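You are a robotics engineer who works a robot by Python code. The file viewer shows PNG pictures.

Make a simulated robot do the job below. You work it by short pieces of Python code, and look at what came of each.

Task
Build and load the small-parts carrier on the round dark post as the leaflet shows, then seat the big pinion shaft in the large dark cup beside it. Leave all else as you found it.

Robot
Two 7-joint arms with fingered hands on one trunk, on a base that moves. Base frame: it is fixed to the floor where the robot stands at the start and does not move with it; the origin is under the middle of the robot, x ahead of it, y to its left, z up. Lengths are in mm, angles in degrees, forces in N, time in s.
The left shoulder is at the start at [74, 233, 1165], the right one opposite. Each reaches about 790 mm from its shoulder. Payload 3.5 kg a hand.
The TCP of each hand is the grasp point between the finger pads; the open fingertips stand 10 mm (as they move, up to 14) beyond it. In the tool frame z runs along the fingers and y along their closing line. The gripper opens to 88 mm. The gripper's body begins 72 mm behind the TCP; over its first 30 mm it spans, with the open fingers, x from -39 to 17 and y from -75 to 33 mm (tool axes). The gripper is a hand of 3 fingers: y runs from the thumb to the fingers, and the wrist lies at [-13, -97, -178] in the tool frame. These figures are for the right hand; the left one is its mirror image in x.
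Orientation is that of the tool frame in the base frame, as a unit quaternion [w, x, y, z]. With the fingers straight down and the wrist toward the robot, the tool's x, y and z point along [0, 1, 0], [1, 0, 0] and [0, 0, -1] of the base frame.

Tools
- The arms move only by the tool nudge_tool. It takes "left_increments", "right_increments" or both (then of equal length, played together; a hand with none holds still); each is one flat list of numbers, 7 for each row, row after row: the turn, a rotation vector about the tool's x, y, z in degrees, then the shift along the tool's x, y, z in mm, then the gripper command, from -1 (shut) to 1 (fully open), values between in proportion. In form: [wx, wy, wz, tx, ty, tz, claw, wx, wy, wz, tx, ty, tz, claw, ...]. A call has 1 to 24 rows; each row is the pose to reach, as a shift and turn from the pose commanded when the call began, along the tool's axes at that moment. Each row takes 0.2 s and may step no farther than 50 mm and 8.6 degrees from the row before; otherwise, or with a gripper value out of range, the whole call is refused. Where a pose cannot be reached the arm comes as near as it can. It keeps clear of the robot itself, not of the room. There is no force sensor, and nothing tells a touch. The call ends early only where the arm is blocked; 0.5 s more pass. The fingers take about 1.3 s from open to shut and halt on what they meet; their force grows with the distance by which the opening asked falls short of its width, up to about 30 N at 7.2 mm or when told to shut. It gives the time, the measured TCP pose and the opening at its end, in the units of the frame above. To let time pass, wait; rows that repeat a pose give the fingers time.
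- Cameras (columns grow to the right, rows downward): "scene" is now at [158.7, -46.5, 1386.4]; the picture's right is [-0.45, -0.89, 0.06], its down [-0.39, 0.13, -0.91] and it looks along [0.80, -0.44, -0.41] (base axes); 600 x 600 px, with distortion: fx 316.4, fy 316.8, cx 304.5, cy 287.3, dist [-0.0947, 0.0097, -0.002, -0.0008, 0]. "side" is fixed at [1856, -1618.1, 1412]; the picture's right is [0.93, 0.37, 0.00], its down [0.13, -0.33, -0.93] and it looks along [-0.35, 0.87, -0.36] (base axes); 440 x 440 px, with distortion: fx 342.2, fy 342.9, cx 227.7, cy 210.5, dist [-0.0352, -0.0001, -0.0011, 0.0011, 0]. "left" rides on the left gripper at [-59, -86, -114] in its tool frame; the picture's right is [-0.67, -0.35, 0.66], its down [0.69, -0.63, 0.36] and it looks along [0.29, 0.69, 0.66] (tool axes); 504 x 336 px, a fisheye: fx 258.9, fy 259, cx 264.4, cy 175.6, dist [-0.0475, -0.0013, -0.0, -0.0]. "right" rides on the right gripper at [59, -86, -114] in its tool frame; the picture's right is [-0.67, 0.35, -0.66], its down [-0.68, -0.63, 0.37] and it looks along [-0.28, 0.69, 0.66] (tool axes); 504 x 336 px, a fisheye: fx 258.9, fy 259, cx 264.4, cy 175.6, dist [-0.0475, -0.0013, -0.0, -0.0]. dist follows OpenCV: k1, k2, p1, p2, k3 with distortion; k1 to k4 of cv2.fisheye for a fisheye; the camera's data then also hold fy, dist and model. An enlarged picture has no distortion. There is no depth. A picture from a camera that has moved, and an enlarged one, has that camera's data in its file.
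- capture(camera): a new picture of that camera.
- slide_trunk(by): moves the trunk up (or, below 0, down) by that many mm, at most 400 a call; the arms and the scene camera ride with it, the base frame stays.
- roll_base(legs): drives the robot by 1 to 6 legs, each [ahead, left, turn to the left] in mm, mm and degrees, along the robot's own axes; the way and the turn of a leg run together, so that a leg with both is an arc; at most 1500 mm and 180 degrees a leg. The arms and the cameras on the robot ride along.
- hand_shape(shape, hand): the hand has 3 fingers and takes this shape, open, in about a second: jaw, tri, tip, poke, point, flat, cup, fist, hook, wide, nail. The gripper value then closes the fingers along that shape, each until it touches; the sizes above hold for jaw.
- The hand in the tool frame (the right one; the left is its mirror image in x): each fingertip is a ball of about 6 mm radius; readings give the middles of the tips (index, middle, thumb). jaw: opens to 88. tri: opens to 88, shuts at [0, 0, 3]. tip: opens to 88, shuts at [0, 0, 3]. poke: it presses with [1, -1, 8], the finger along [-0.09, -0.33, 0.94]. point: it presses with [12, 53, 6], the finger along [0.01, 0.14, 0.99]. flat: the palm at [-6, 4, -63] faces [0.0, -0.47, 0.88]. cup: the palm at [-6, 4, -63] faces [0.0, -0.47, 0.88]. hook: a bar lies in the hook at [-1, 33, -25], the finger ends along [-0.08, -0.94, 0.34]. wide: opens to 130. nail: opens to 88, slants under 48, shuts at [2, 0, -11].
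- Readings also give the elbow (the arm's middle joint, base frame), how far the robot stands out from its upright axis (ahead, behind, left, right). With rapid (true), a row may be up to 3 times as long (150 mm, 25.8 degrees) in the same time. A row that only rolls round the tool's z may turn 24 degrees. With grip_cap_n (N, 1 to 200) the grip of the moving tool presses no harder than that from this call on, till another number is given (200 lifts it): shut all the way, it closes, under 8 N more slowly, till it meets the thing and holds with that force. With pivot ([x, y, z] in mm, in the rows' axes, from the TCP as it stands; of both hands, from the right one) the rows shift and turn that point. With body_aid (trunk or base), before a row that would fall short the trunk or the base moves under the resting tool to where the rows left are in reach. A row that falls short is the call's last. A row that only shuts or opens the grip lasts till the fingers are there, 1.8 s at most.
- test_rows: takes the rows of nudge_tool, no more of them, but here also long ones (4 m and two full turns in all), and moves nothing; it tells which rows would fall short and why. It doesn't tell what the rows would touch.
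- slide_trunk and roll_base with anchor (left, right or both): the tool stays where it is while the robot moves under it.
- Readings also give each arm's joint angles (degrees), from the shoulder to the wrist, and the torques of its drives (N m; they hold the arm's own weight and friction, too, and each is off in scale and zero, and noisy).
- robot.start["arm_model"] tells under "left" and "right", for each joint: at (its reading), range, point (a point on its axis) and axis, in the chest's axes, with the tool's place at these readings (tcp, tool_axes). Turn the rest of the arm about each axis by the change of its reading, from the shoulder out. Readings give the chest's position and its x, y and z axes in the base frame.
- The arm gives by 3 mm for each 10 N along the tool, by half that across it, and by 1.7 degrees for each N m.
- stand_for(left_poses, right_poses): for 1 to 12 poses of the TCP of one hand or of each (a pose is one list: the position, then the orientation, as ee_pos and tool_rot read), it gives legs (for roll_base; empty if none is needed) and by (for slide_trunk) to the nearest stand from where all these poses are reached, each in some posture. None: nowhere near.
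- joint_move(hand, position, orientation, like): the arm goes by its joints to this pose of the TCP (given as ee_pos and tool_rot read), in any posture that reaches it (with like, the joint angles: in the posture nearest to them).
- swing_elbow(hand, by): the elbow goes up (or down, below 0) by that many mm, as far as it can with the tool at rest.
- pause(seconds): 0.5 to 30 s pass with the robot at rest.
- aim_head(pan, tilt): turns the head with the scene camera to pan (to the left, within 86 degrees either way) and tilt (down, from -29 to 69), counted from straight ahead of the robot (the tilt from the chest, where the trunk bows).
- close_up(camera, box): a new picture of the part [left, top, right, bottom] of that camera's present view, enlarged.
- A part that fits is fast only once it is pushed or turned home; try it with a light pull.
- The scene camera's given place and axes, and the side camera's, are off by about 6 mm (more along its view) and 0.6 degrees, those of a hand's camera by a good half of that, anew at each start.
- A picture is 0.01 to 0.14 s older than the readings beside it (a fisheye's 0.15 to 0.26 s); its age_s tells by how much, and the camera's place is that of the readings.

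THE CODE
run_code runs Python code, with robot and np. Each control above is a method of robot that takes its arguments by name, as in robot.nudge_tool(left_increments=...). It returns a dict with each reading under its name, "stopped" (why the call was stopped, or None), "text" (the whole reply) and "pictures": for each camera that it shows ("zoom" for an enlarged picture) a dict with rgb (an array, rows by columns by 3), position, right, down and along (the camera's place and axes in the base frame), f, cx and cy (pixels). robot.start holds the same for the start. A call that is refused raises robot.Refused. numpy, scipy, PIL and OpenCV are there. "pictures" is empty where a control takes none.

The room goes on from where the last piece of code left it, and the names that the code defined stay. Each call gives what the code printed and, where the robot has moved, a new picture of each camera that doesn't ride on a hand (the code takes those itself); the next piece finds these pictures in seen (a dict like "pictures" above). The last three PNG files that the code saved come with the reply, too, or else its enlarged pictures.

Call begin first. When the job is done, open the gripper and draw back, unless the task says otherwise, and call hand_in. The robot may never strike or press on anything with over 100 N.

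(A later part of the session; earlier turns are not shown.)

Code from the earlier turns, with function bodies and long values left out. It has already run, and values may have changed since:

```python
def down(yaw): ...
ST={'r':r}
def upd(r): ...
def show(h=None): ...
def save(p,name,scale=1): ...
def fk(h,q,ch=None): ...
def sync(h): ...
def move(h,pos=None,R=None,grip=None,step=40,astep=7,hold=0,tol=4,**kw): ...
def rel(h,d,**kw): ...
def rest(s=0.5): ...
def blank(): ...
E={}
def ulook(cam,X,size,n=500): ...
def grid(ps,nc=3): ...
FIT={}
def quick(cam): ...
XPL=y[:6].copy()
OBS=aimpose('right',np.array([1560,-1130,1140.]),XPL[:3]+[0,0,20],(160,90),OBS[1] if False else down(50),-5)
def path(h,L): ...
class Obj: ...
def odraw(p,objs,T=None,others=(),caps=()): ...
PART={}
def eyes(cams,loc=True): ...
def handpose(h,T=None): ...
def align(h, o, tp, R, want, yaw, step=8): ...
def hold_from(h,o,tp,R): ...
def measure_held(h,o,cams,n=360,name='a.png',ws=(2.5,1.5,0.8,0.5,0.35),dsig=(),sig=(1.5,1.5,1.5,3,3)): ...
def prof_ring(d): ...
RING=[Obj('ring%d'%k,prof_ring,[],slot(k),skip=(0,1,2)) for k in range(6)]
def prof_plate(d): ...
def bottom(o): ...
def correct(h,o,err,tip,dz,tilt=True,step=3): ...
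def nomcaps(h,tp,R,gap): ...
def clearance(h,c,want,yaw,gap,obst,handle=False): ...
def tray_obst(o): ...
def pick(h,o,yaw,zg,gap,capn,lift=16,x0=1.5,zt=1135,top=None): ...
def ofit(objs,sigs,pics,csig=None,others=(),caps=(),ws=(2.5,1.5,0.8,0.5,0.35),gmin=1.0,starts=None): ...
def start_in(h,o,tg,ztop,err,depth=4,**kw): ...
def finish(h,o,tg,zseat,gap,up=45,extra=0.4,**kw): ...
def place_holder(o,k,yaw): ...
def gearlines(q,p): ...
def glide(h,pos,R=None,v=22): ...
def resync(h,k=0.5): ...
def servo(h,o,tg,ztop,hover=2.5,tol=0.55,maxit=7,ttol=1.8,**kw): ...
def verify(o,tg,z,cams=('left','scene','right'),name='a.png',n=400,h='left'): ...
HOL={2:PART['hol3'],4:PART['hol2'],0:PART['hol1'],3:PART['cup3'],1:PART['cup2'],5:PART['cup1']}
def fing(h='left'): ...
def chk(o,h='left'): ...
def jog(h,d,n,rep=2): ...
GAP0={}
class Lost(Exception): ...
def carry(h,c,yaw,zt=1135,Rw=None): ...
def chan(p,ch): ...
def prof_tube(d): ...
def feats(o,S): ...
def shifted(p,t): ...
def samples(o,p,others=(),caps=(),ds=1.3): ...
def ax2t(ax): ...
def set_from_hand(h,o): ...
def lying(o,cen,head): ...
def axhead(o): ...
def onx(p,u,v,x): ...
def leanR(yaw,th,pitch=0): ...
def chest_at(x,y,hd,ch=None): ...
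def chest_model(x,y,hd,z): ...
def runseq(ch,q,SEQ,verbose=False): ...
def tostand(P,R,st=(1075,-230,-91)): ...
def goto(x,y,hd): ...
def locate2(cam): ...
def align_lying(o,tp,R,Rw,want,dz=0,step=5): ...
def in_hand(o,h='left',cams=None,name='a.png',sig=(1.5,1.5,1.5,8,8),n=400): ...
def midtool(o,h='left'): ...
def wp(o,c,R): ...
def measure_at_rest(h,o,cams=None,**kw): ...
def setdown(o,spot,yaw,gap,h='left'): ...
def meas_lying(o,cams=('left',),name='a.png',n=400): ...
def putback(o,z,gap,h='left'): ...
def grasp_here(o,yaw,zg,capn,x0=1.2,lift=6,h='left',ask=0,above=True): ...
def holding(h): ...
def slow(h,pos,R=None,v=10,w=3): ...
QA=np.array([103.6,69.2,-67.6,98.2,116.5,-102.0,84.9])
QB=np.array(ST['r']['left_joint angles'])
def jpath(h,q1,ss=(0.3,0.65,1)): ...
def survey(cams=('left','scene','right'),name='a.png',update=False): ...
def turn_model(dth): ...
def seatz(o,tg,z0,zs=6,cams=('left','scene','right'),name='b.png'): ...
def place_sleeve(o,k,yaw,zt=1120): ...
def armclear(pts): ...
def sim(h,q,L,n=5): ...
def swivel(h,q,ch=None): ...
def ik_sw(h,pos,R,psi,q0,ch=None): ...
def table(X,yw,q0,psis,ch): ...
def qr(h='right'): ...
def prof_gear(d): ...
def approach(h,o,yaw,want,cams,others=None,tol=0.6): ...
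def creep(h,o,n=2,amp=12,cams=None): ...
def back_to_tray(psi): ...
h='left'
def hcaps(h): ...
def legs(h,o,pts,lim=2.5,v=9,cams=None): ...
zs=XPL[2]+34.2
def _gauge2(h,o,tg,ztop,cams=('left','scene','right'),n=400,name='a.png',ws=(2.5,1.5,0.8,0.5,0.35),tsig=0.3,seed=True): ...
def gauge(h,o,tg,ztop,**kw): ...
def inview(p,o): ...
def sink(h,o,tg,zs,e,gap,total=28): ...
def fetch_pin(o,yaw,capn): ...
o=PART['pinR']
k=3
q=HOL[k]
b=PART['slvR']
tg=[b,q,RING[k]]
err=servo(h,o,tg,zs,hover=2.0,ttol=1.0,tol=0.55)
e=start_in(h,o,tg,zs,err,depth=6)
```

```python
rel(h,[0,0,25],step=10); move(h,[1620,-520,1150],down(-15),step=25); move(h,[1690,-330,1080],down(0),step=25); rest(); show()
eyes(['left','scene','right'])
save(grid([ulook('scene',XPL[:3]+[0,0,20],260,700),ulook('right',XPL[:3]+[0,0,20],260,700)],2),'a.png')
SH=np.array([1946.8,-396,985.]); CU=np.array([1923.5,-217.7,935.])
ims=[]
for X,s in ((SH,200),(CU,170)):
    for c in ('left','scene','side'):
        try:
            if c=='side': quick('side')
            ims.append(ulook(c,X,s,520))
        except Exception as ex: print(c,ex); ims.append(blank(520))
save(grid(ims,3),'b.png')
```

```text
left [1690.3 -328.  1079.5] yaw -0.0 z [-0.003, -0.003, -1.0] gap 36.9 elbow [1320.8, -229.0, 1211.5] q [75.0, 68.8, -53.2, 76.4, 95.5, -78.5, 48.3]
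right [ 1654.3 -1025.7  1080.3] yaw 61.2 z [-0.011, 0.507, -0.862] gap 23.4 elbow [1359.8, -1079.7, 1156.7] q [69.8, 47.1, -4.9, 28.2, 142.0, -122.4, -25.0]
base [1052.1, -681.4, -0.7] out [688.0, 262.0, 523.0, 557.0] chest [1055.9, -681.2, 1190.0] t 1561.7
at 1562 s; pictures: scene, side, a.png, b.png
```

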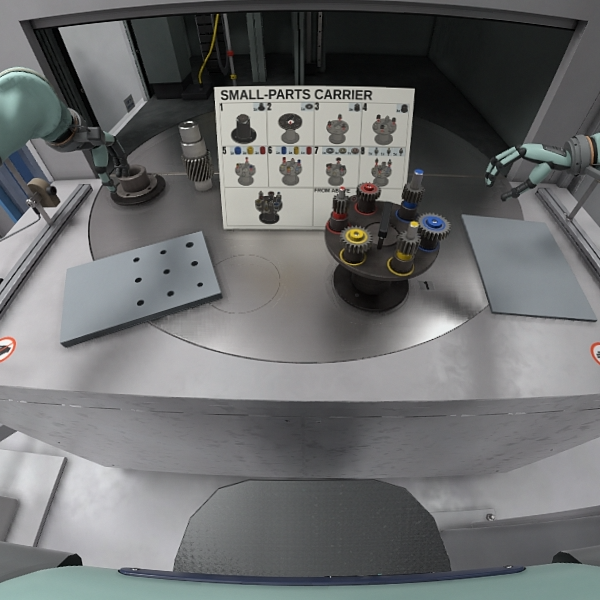

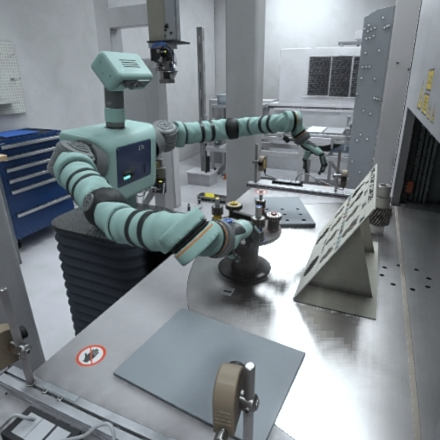

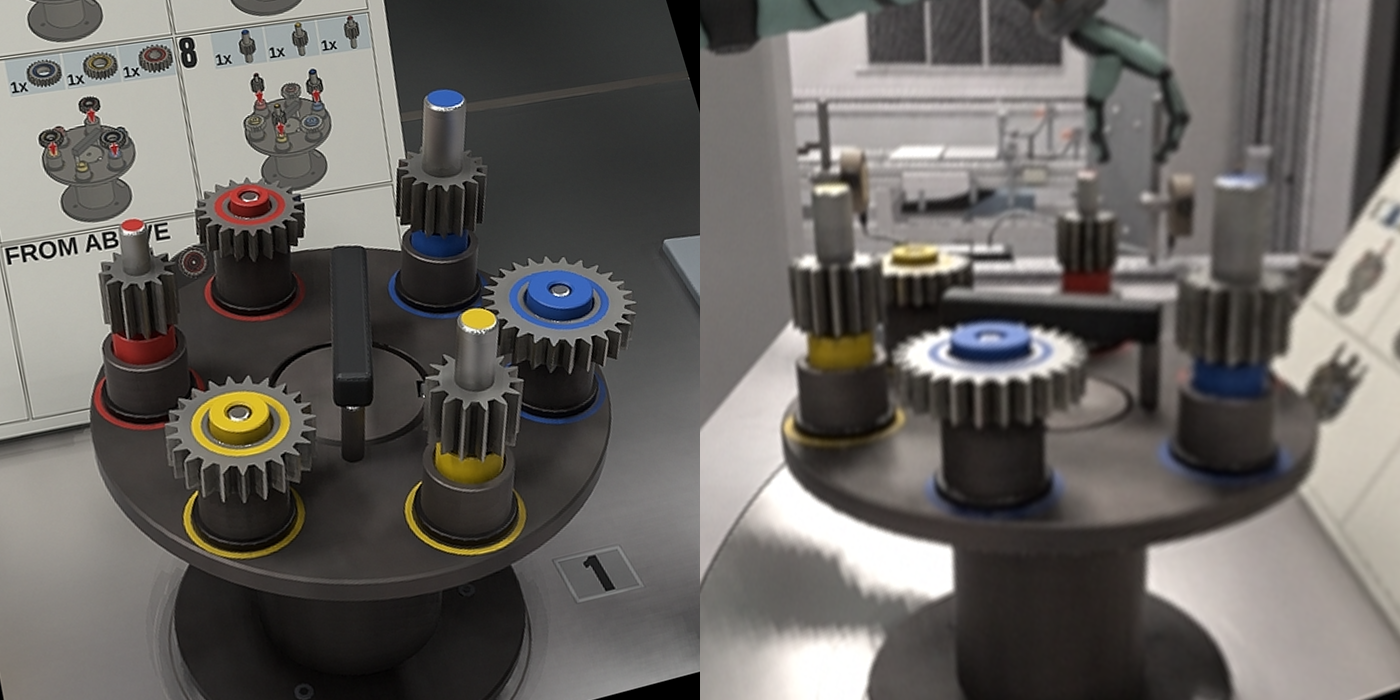

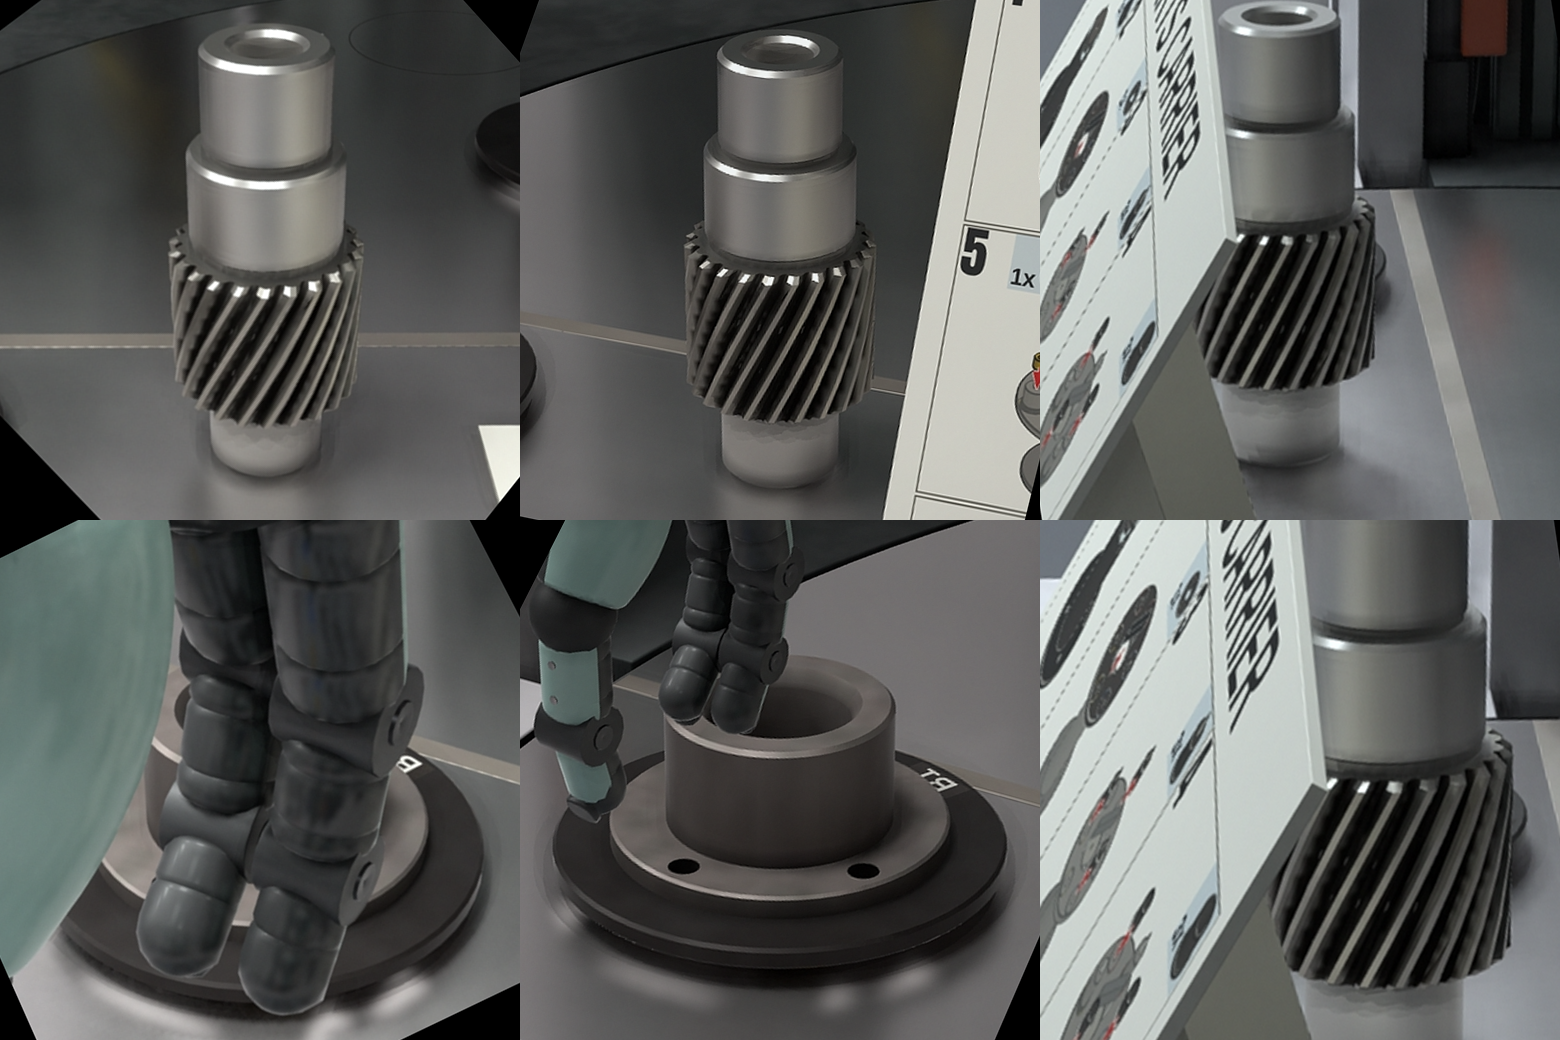

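```python
def prof_big(d):
    r1,h1,Rg,h2,r2,h3,r3,H,rb=d; c=2.0
    return np.array([(0,0),(r1-c,0),(r1,c),(r1,h1),(Rg,h1),(Rg,h2),(r2,h2),(r2,h3-c),(r2-c,h3),(r3,h3),(r3,H-c),(r3-c,H),(0,H)]),[(rb,H+.01,'gray',0)]
def prof_bigcup(d):
    R0,h0,R1,h1,R,H,b,cb=d
    return np.array([(0,0),(R0,0),(R0,h0-1.2),(R0-1.2,h0),(R1,h0),(R1,h1-1),(R1-1,h1),(R,h1),(R,H-1.5),(R-1.5,H),(b+cb,H),(b,H-cb),(b,h1),(0,h1)]),[(b+cb,H+.01,'gray',0)]
BIG=Obj('big',prof_big,(23,33,36,96,28.7,132,23,169.6,15),(1946.8,-396,900),skip=(4,5))
CUP=Obj('bigcup',prof_bigcup,(74,12,54,22,36,64.4,23.3,5),(1923.5,-217.7,900),skip=(1,))
PB=[ulook(c,SH,200,640) for c in ('left','scene')]; cp0=hcaps(h)
move(h,[1700,-400,1100],down(25),step=25); rest(); show(); eyes(['left','scene'])
PB.append(ulook('left',SH,200,640))
PC=[ulook(c,CU,175,640) for c in ('left','scene')]
save(grid([odraw(p,[BIG]) for p in PB],3),'a.png'); save(grid([odraw(p,[CUP]) for p in PC],2),'b.png')
```

```text
left [1701.4 -398.6 1100.6] yaw 24.9 z [-0.003, 0.002, -1.0] gap 36.9 elbow [1363.6, -278.9, 1231.9] q [86.5, 58.9, -62.3, 77.5, 90.0, -98.7, 92.6]
right [ 1654.8 -1025.9  1078.9] yaw 61.2 z [-0.011, 0.507, -0.862] gap 23.4 elbow [1359.8, -1079.7, 1156.7] q [69.7, 47.1, -4.9, 28.3, 142.0, -122.4, -25.0]
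base [1052.1, -681.4, -0.7] out [692.0, 262.0, 475.0, 558.0] chest [1055.2, -681.9, 1191.3] t 1563.4
at 1563 s; pictures: scene, side, a.png, b.png
```

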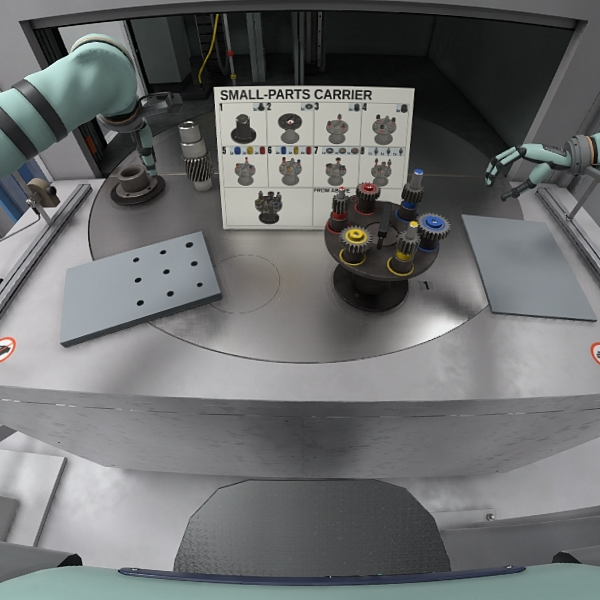

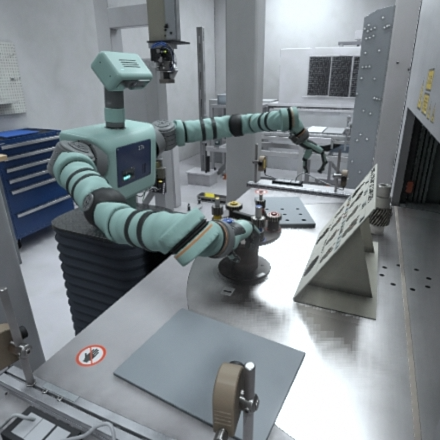

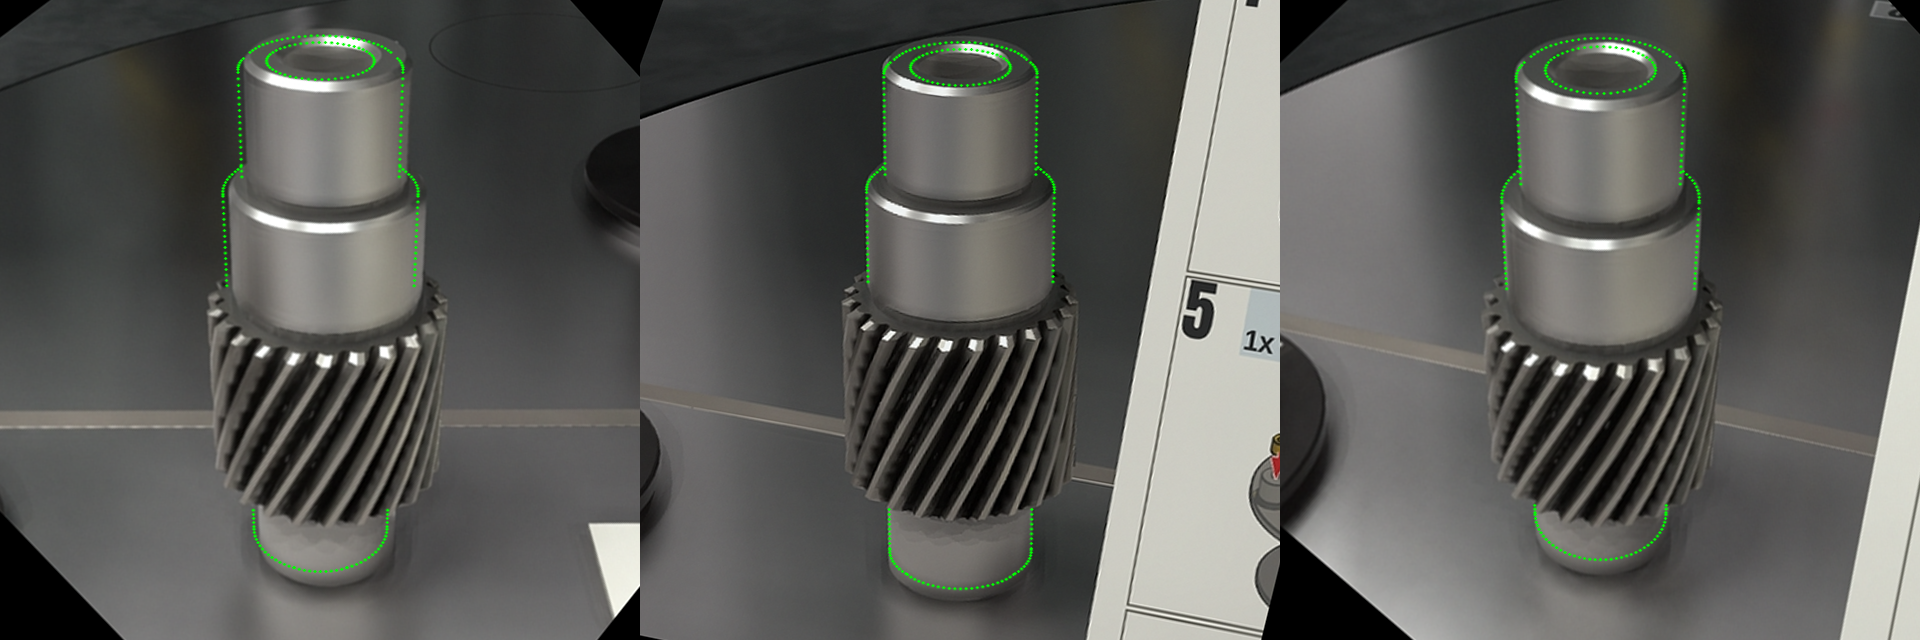

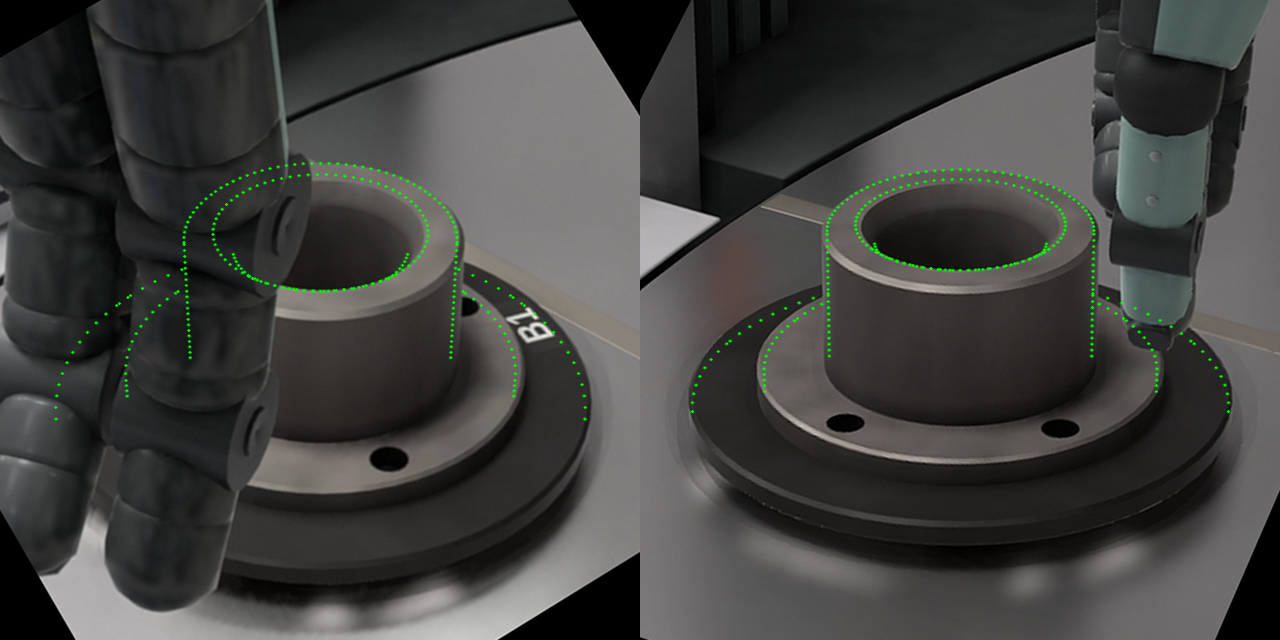

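```python
move(h,[1700,-255,1110],down(25),step=25); rest(); show(); eyes(['left','scene']); print(E['left'],E['scene'])
PC=[ulook('left',CU,175,640),ulook('scene',CU,175,640)]; PC2=[ulook(c,CU+[0,0,22],95,560) for c in ('left','scene')]
PB2=ulook('left',SH,200,640); PB3=ulook('scene',SH,200,640)
CUP.d=np.array((74.5,12,55,22,37,64.4,23.3,5.)); CUP.skip=(1,)
T=ofit([CUP],[[3,3,0.3,0,0,2,2,2,3,2,3,1,1.5]],PC+PC2,{'left':0.5,'scene':0.5},caps=hcaps(h),ws=(3,2,1.2,0.8,0.5,0.4)); print(np.round(CUP.c,1),np.round(CUP.d,1),FIT['st'],T)
save(grid([odraw(p,[CUP],T) for p in PC2]+PC2,2),'b.png')
pp=[PB[2],PB3,PB2]
for i,p in enumerate(pp): p['cam']=['left','scene','left2'][i]
T=ofit([BIG],[[3,3,0.3,0,0,1,0,0,0,1,3,1,3,2]],pp,{'left':0.5,'scene':0.5,'left2':0.7},ws=(4,2.5,1.5,0.8,0.5,0.4)); print(np.round(BIG.c,1),np.round(BIG.d,1),FIT['st'],T)
save(grid([odraw(p,[BIG],T) for p in pp],3),'a.png')
```

```text
left [1700.2 -254.4 1110.5] yaw 24.9 z [-0.003, 0.002, -1.0] gap 36.9 elbow [1327.3, -228.7, 1229.1] q [80.5, 68.8, -55.9, 66.9, 90.9, -88.4, 68.0]
right [ 1654.8 -1025.3  1078.7] yaw 61.2 z [-0.011, 0.507, -0.862] gap 23.4 elbow [1359.8, -1079.7, 1156.7] q [69.8, 47.1, -4.9, 28.3, 142.0, -122.4, -25.0]
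base [1052.1, -681.4, -0.7] out [691.0, 262.0, 516.0, 557.0] chest [1056.3, -681.6, 1190.2] t 1565.5
[0. 0. 0. 0. 0. 0.] [ 0.503  0.788  0.362 -0.04   0.032 -0.036]
[1923.5 -217.6  900.4] [74.8 14.1 56.  21.9 37.5 62.9 24.6  2.1] {'bigcup/left': [407, 491], 'bigcup/scene': [426, 490]} {'left': array([-0.031,  0.055,  0.025]), 'scene': array([ 0.006, -0.073, -0.109])}
[1940.4 -398.3  900.4] [ 23.   33.   36.   96.   28.6 136.1  23.1 170.9  14.6] {'big/left': [188, 242], 'big/scene': [205, 280], 'big/left2': [192, 246]} {'left': array([-0.556, -0.111,  0.709]), 'left2': array([-0.06 ,  0.105,  0.126]), 'scene': array([0.59 , 0.057, 0.048])}
at 1565 s; pictures: scene, side, b.png, a.png
```

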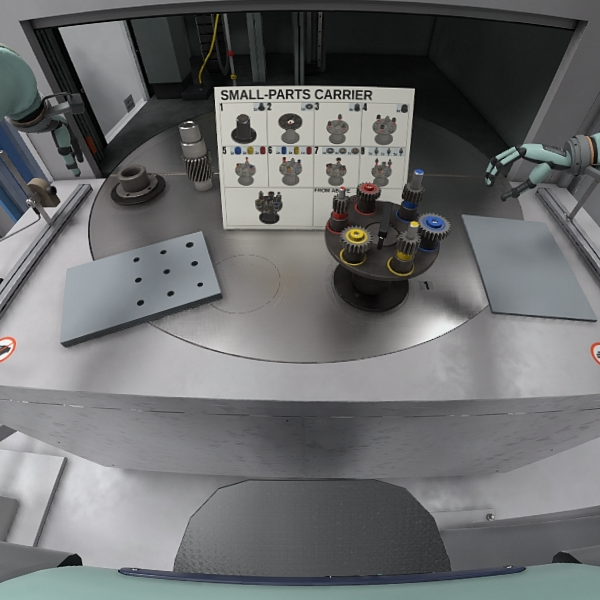

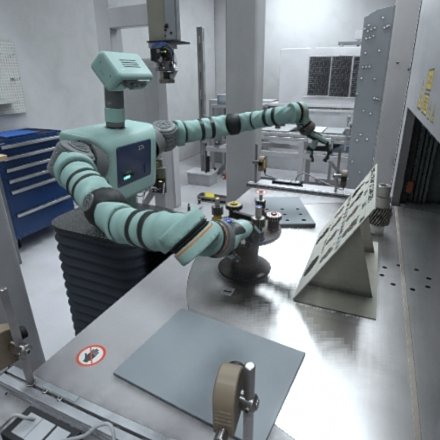

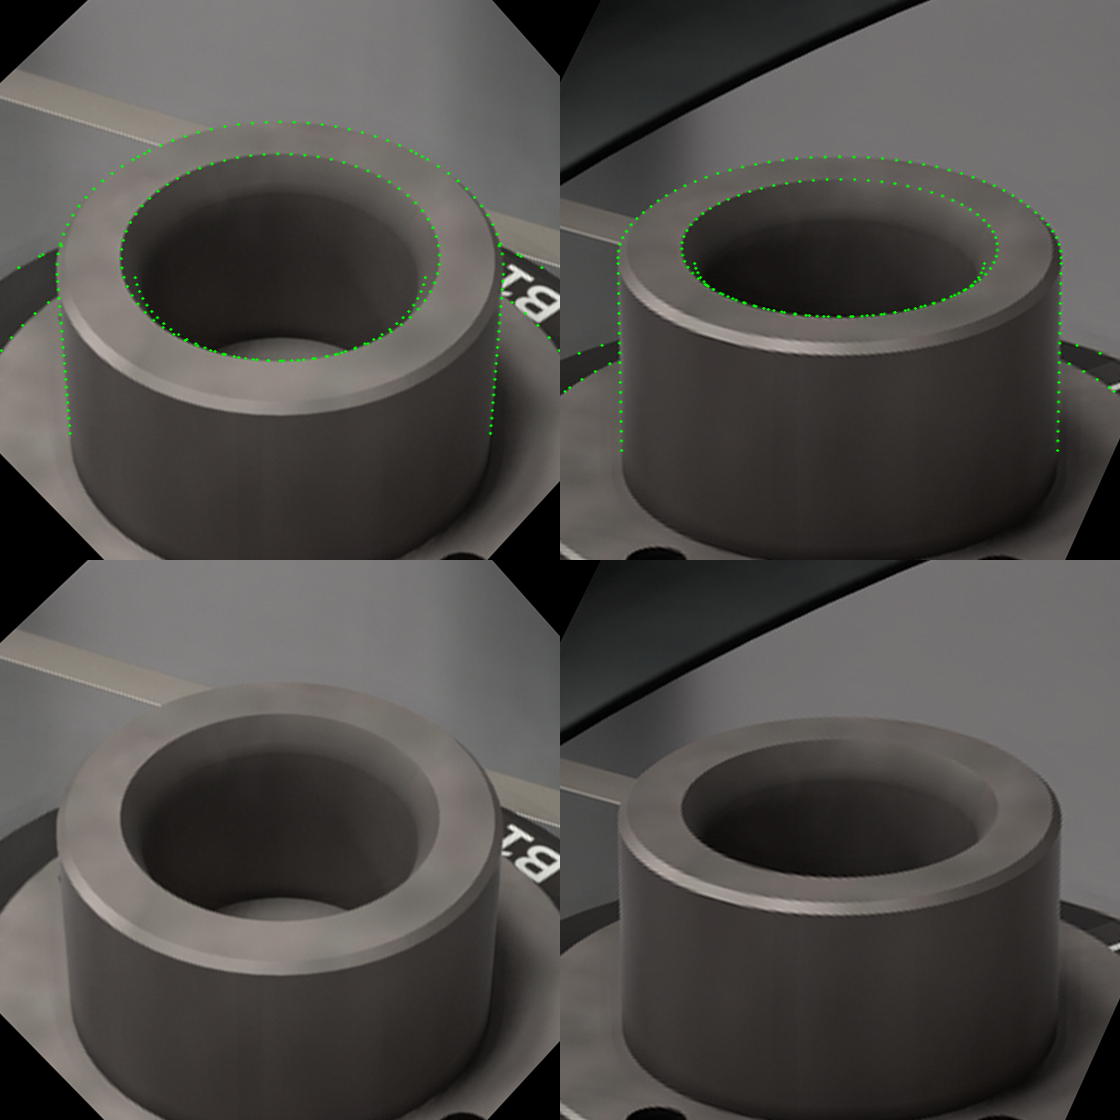

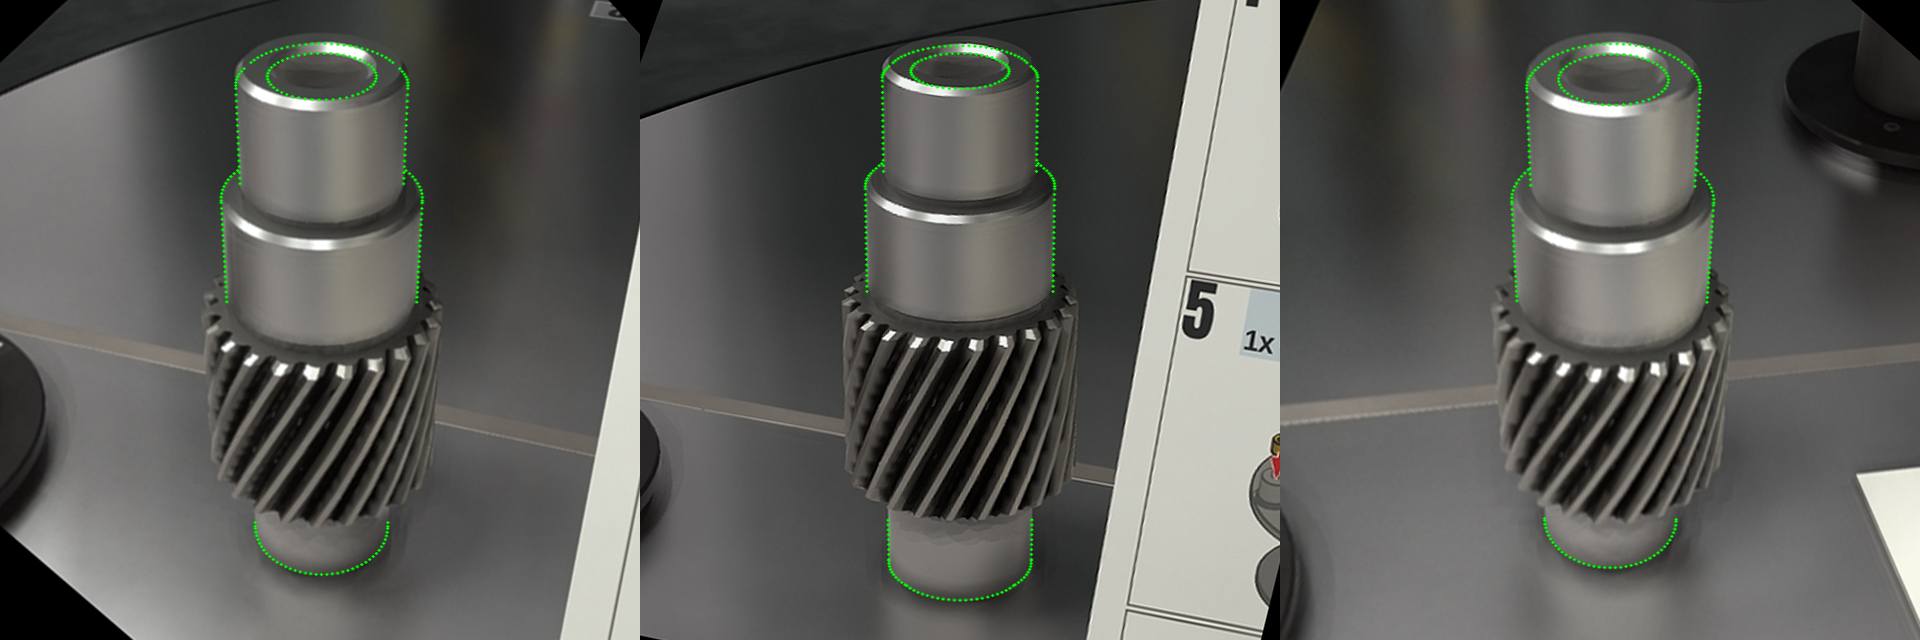

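```python
def prof_bigcup(d):
    R0,h0,R1,h1,R,H,b,cb=d
    return np.array([(0,0),(R0,0),(R0,h0-1.2),(R0-1.2,h0),(R1,h0),(R1,h1-1),(R1-1,h1),(R,h1),(R,H-1.5),(R-1.5,H),(b+cb,H),(b,H-6),(b,25),(0,25)]),[(b+cb,H+.01,'gray',1)]
CUP.fn=prof_bigcup; CUP.d=np.array((74.8,14.1,56,21.9,37.5,62.9,23.3,3.4)); CUP.skip=(1,11); CUP.z0=CUP.c[2]
BIG.d[7]=174.3; BIG.d[8]=15.2
T=ofit([BIG],[[2,2,0.3,0,0,1,0,0,0,1,2,1,0.7,1]],pp,{'left':0.5,'scene':0.5,'left2':0.7},ws=(1.5,1.2,0.8,0.5,0.4),starts=[(0,0,0)]); print(np.round(BIG.c,1),np.round(BIG.d,1),FIT['st'],T)
save(grid([odraw(p,[BIG],T) for p in pp],3),'a.png')
print(QA,QB)
print([k for k in ST['r'].keys()])
```

```text
[1940.7 -398.2  900. ] [ 23.   33.   36.   96.   28.7 136.   23.1 174.3  14.6] {'big/left': [253, 283], 'big/scene': [264, 301], 'big/left2': [263, 292]} {'left': array([-0.439, -0.064,  0.51 ]), 'left2': array([ 0.313,  0.213, -0.435]), 'scene': array([ 0.286, -0.047,  0.099])}
[ 103.6   69.2  -67.6   98.2  116.5 -102.    84.9] [  86.8   34.2   88.5  117.5  -33.1 -107.4  -26. ]
['stopped', 'text', 't', 'left_ee_pos', 'left_tool_rot', 'left_finger_gap', 'left_shape', 'left_fingertips', 'left_joint angles', 'left_joint torques', 'left_elbow', 'right_ee_pos', 'right_tool_rot', 'right_finger_gap', 'right_shape', 'right_fingertips', 'right_joint angles', 'right_joint torques', 'right_elbow', 'trunk travel left (down, up)', 'robot x, y, heading', 'stands out', 'chest position', 'chest axes', 'head pan, tilt', 'pictures']
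at 1565 s; pictures: a.png
```

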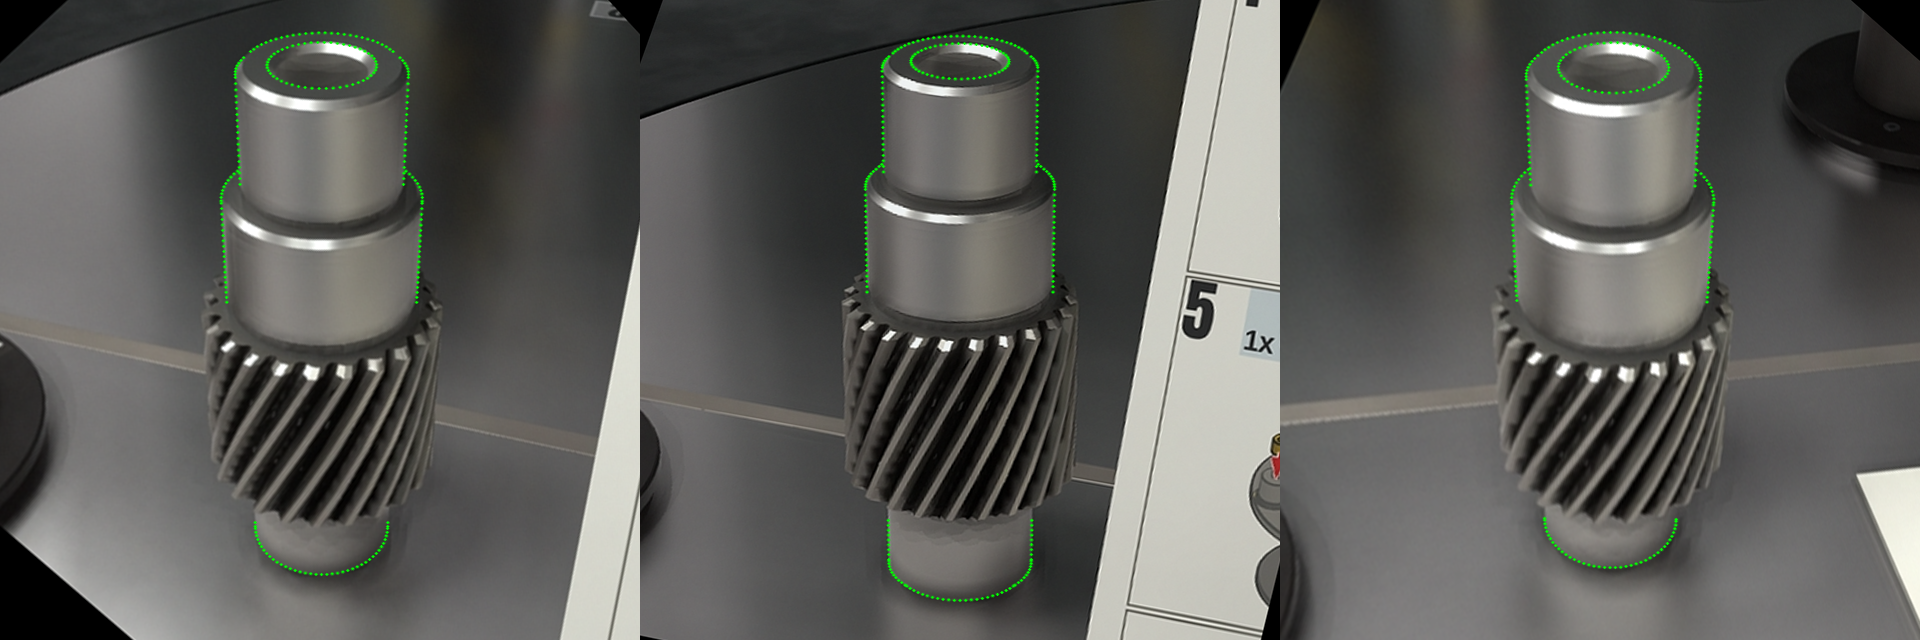

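```python
BIG.z0=900.; BIG.d[1]=36; BIG.d[3]=100
move('left',[1680,-330,1180],down(10),step=25); move('left',[1560,-480,1250],down(0),step=25)
move('right',OBS[0]+[0,0,110],OBS[1],step=20)
path('right',[((1630,-1000,1240),45),((1600,-930,1250),35)])
move('right',[1630,-1000,1240],down(45),step=20); move('right',[1600,-930,1250],down(35),step=20); rest(); show()
print(np.round(armclear(fk('right',qr())[2])))
```

```text
[ 1630 -1000  1240] {'clear': 99, 'endclear': 100, 'err': np.float64(0.1), 'q': array([  83.,   57.,  -20.,   62.,  127., -125.,   20.]), 'elbow': array([ 1352., -1097.,  1232.])}
[1600 -930 1250] {'clear': 94, 'endclear': 94, 'err': np.float64(0.0), 'q': array([  83.,   59.,  -25.,   82.,  124., -119.,   43.]), 'elbow': array([ 1347., -1104.,  1232.])}
left [1557.3 -477.1 1249.7] yaw 0.0 z [0.003, 0.0, -1.0] gap 36.9 elbow [1311.0, -243.0, 1315.2] q [101.0, 72.1, -56.3, 104.5, 119.3, -111.8, 92.2]
right [1600.5 -927.8 1249.2] yaw 35.0 z [0.005, 0.004, -1.0] gap 23.4 elbow [1341.4, -1106.7, 1239.5] q [82.3, 60.2, -26.7, 83.1, 123.2, -116.2, 41.9]
base [1052.1, -681.4, -0.7] out [601.0, 262.0, 508.0, 501.0] chest [1053.1, -681.4, 1195.9] t 1574.8
[ 89. 258. 242.]
at 1575 s; pictures: scene, side
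```

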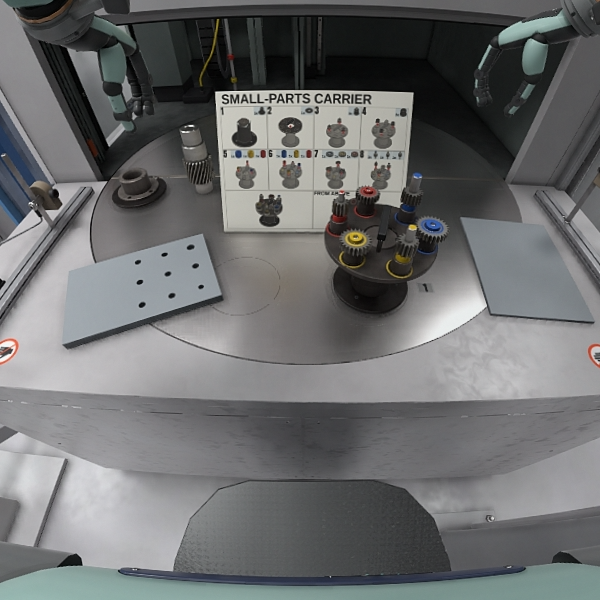

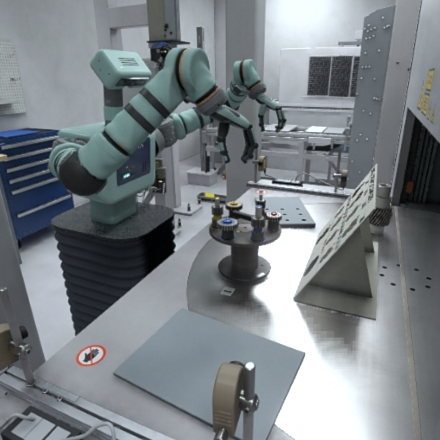

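```python
upd(robot.roll_base(legs=[[0,170,0],[-230,160,0]])); sync('left'); sync('right'); show()
```

```text
left [1326.4 -148.4 1249.6] yaw -0.2 z [0.003, -0.0, -1.0] gap 36.9 elbow [1083.6, 85.2, 1315.4] q [101.0, 72.1, -56.3, 104.4, 119.2, -111.7, 92.1]
right [1370.2 -599.5 1250.3] yaw 34.8 z [0.003, 0.005, -1.0] gap 23.4 elbow [1109.5, -777.2, 1238.1] q [82.3, 60.2, -26.7, 83.0, 123.1, -116.2, 41.9]
base [822.7, -350.2, -0.9] out [600.0, 263.0, 508.0, 500.0] chest [823.5, -350.5, 1193.6] t 1578.4
at 1578 s; pictures: scene, side
```

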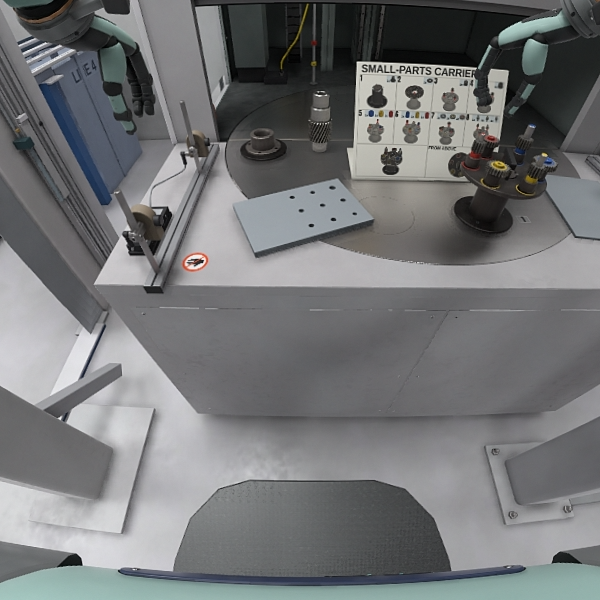

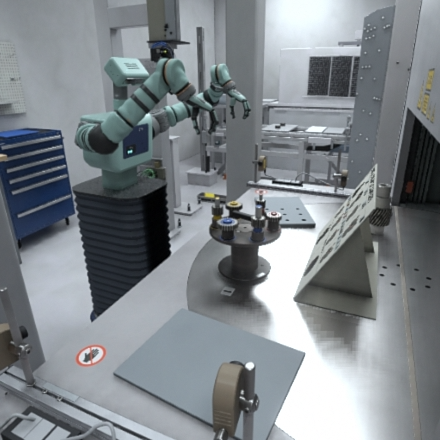

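```python
upd(robot.roll_base(legs=[[0,0,-90.1]])); upd(robot.slide_trunk(by=130)); sync('left'); sync('right'); show()
q0=qr('left')
for s in np.linspace(0,1,7):
    qq=q0+(QB-q0)*s; pp,Rr,pts=fk('left',qq); print(round(s,2),np.round(pp),np.round(Rr[:,2],2),'wrist',np.round(pts[5]),'elbow',np.round(pts[3]))
```

```text
left [1043.3 -850.4 1377. ] yaw -88.3 z [0.0, 0.0, -1.0] gap 36.9 elbow [1258.1, -571.0, 1463.8] q [101.9, 69.9, -66.3, 98.9, 116.3, -102.7, 85.4]
right [ 592.7 -908.4 1378.2] yaw -53.0 z [0.004, -0.005, -1.0] gap 23.4 elbow [408.3, -621.5, 1404.5] q [85.3, 61.7, -41.9, 76.2, 123.7, -103.3, 31.6]
base [824.1, -353.3, -88.5] out [602.0, 262.0, 496.0, 496.0] chest [822.1, -328.0, 1324.6] t 1584.5
0.0 [1044. -847. 1380.] [-0. -0. -1.] wrist [1054. -750. 1558.] elbow [1260. -573. 1463.]
0.17 [1017. -853. 1545.] [ 0.13 -0.59 -0.8 ] wrist [1033. -673. 1638.] elbow [1243. -590. 1461.]
0.33 [1067. -792. 1707.] [ 0.23 -0.91 -0.35] wrist [1067. -589. 1690.] elbow [1229. -605. 1453.]
0.5 [1212. -692. 1784.] [ 0.49 -0.87 -0.05] wrist [1146. -520. 1700.] elbow [1219. -618. 1440.]
0.67 [1395. -604. 1713.] [ 0.73 -0.64 -0.24] wrist [1245. -478. 1660.] elbow [1208. -631. 1419.]
0.83 [1507. -550. 1507.] [ 0.59 -0.35 -0.73] wrist [1334. -466. 1570.] elbow [1196. -645. 1392.]
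1.0 [1474. -514. 1266.] [ 0. -0. -1.] wrist [1385. -474. 1444.] elbow [1180. -656. 1360.]
at 1584 s; pictures: scene, side
```

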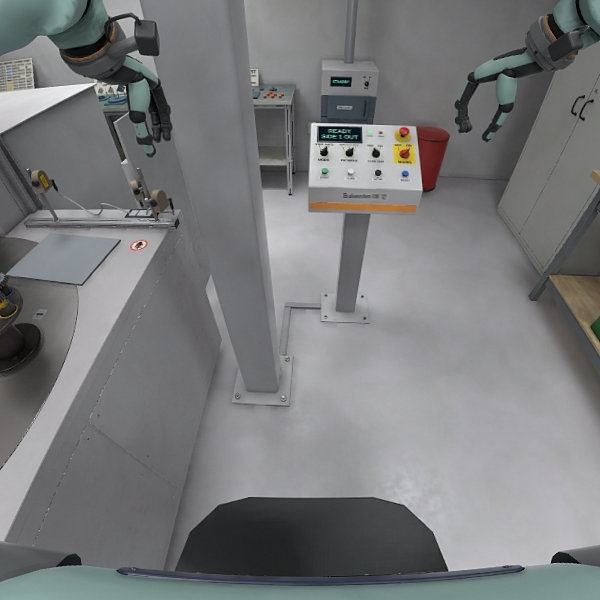

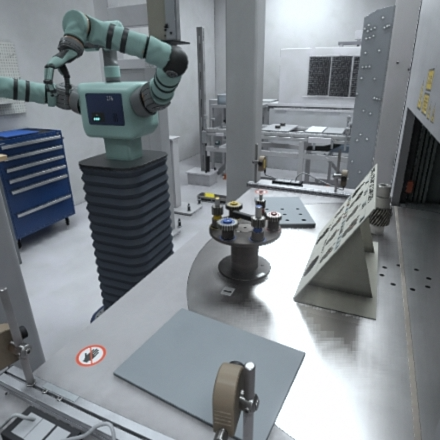

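```python
jpath('left',QB); sync('left'); show()
goto(1000,-230,-91); sync('left'); sync('right'); show()
upd(robot.aim_head(pan=80,tilt=35))
```

```text
left [1473.9 -512.8 1266. ] yaw -17.1 z [-0.0, -0.003, -1.0] gap 36.9 elbow [1181.0, -654.7, 1374.2] q [87.3, 34.4, 89.5, 117.9, -33.4, -106.4, -27.4]
right [ 593.9 -907.7 1380.3] yaw -53.0 z [0.002, -0.006, -1.0] gap 23.4 elbow [404.9, -619.9, 1406.0] q [84.6, 61.8, -41.8, 76.7, 123.2, -102.7, 31.4]
base [824.1, -353.3, -88.5] out [601.0, 262.0, 704.0, 497.0] chest [822.2, -325.8, 1330.7] t 1591.1
base [997.7, -229.4, -91.3]
left [1646.  -417.1 1266. ] yaw -19.5 z [-0.003, -0.007, -1.0] gap 36.9 elbow [1343.1, -550.5, 1369.1] q [87.3, 34.5, 89.5, 117.8, -33.4, -106.4, -27.4]
right [ 749.2 -770.9 1379.7] yaw -55.7 z [0.004, -0.007, -1.0] gap 23.4 elbow [569.5, -481.0, 1402.6] q [84.5, 61.8, -41.8, 76.7, 123.4, -102.7, 31.4]
base [997.7, -229.4, -91.3] out [599.0, 262.0, 706.0, 494.0] chest [1005.0, -201.6, 1329.4] t 1593.7
at 1596 s; pictures: scene, side
```

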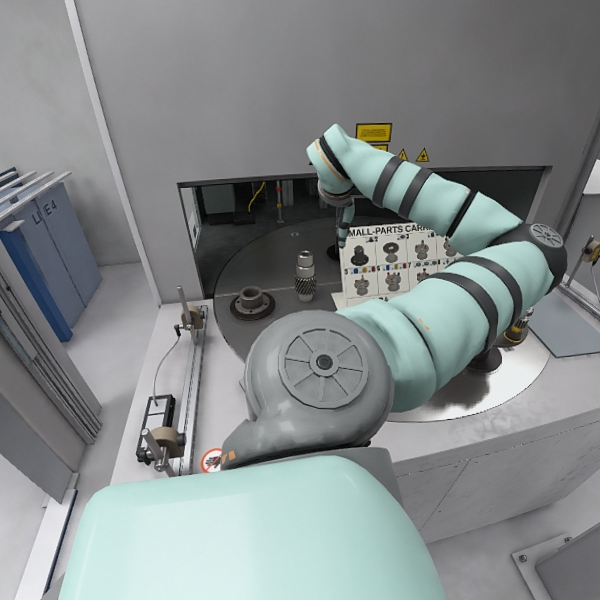

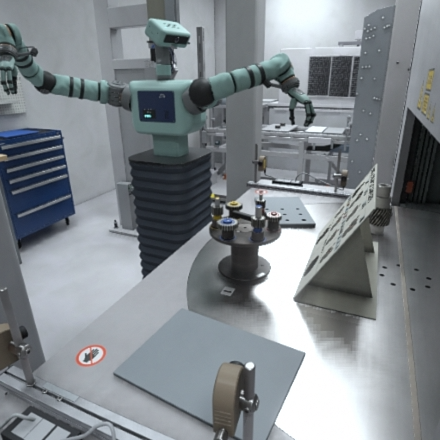

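```python
goto(1072,-230,-91); sync('left'); sync('right'); show()
h='left'
for yw in (-25,-10,5):
    print('yaw',yw); path(h,[((1850,-390,1170),yw),((1941,-398,1120),yw),((1941,-398,1045),yw),((1941,-398,1125),yw),((1923,-218,1125),yw),((1923,-218,1070),yw)])
```

```text
base [1074.8, -229.0, -91.8]
left [1724.6 -420.5 1264.3] yaw -19.6 z [-0.007, -0.005, -1.0] gap 36.9 elbow [1418.0, -546.4, 1369.3] q [87.3, 34.5, 89.5, 117.8, -33.4, -106.4, -27.4]
right [ 828.8 -773.5 1380.7] yaw -55.7 z [-0.0, -0.006, -1.0] gap 23.4 elbow [643.1, -480.9, 1405.7] q [84.6, 61.8, -41.9, 76.8, 123.4, -102.8, 31.6]
base [1074.8, -229.0, -91.8] out [600.0, 262.0, 711.0, 489.0] chest [1083.3, -204.4, 1330.4] t 1597.3
yaw -25
[1850 -390 1170] {'clear': 614, 'endclear': 700, 'err': np.float64(0.0), 'q': array([ 71.,  52., 108.,  91., -22., -96., -34.]), 'elbow': array([1524., -487., 1314.])}
[1941 -398 1120] {'clear': 712, 'endclear': 792, 'err': np.float64(0.0), 'q': array([ 53.,  64., 116.,  56., -24., -81., -25.]), 'elbow': array([1579., -412., 1285.])}
[1941 -398 1045] {'clear': 793, 'endclear': 805, 'err': np.float64(0.0), 'q': array([ 43.,  60., 123.,  51., -20., -72., -28.]), 'elbow': array([1576., -396., 1243.])}
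[1941 -398 1125] {'clear': 792, 'endclear': 792, 'err': np.float64(0.0), 'q': array([ 53.,  64., 116.,  56., -24., -81., -25.]), 'elbow': array([1579., -412., 1287.])}
[1923 -218 1125] {'clear': 799, 'endclear': 847, 'err': np.float64(0.0), 'q': array([ 40.,  76., 136.,  64., -17., -94., -42.]), 'elbow': array([1612., -339., 1296.])}
[1923 -218 1070] {'clear': 847, 'endclear': 850, 'err': np.float64(0.0), 'q': array([ 33.,  72., 143.,  62., -15., -89., -46.]), 'elbow': array([1607., -333., 1264.])}
yaw -10
[1850 -390 1170] {'clear': 612, 'endclear': 683, 'err': np.float64(0.0), 'q': array([ 69.,  47., 105.,  93., -29., -88., -20.]), 'elbow': array([1509., -498., 1300.])}
[1941 -398 1120] {'clear': 695, 'endclear': 773, 'err': np.float64(0.0), 'q': array([ 54.,  59., 112.,  59., -32., -75., -10.]), 'elbow': array([1567., -427., 1276.])}
[1941 -398 1045] {'clear': 774, 'endclear': 785, 'err': np.float64(0.0), 'q': array([ 45.,  56., 118.,  54., -29., -67., -11.]), 'elbow': array([1564., -412., 1235.])}
[1941 -398 1125] {'clear': 772, 'endclear': 772, 'err': np.float64(0.0), 'q': array([ 54.,  60., 112.,  59., -32., -76.,  -9.]), 'elbow': array([1568., -428., 1279.])}
[1923 -218 1125] {'clear': 779, 'endclear': 836, 'err': np.float64(0.0), 'q': array([ 43.,  71., 129.,  70., -21., -87., -31.]), 'elbow': array([1602., -363., 1284.])}
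[1923 -218 1070] {'clear': 836, 'endclear': 839, 'err': np.float64(0.0), 'q': array([ 37.,  67., 136.,  68., -19., -81., -34.]), 'elbow': array([1597., -357., 1252.])}
yaw 5
[1850 -390 1170] {'clear': 609, 'endclear': 672, 'err': np.float64(0.0), 'q': array([ 68.,  44., 103.,  92., -39., -82.,  -3.]), 'elbow': array([1497., -505., 1289.])}
[1941 -398 1120] {'clear': 684, 'endclear': 762, 'err': np.float64(0.0), 'q': array([ 54.,  57., 109.,  59., -42., -72.,  10.]), 'elbow': array([1560., -436., 1272.])}
[1941 -398 1045] {'clear': 764, 'endclear': 775, 'err': np.float64(0.0), 'q': array([ 45.,  53., 114.,  54., -40., -64.,  11.]), 'elbow': array([1557., -419., 1230.])}
[1941 -398 1125] {'clear': 762, 'endclear': 762, 'err': np.float64(0.0), 'q': array([ 54.,  57., 108.,  59., -42., -73.,  10.]), 'elbow': array([1561., -436., 1273.])}
[1923 -218 1125] {'clear': 767, 'endclear': 824, 'err': np.float64(0.0), 'q': array([ 44.,  67., 124.,  73., -28., -81., -16.]), 'elbow': array([1593., -379., 1271.])}
[1923 -218 1070] {'clear': 824, 'endclear': 826, 'err': np.float64(0.0), 'q': array([ 39.,  62., 130.,  71., -25., -75., -18.]), 'elbow': array([1586., -373., 1240.])}
at 1597 s; pictures: scene, side
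```

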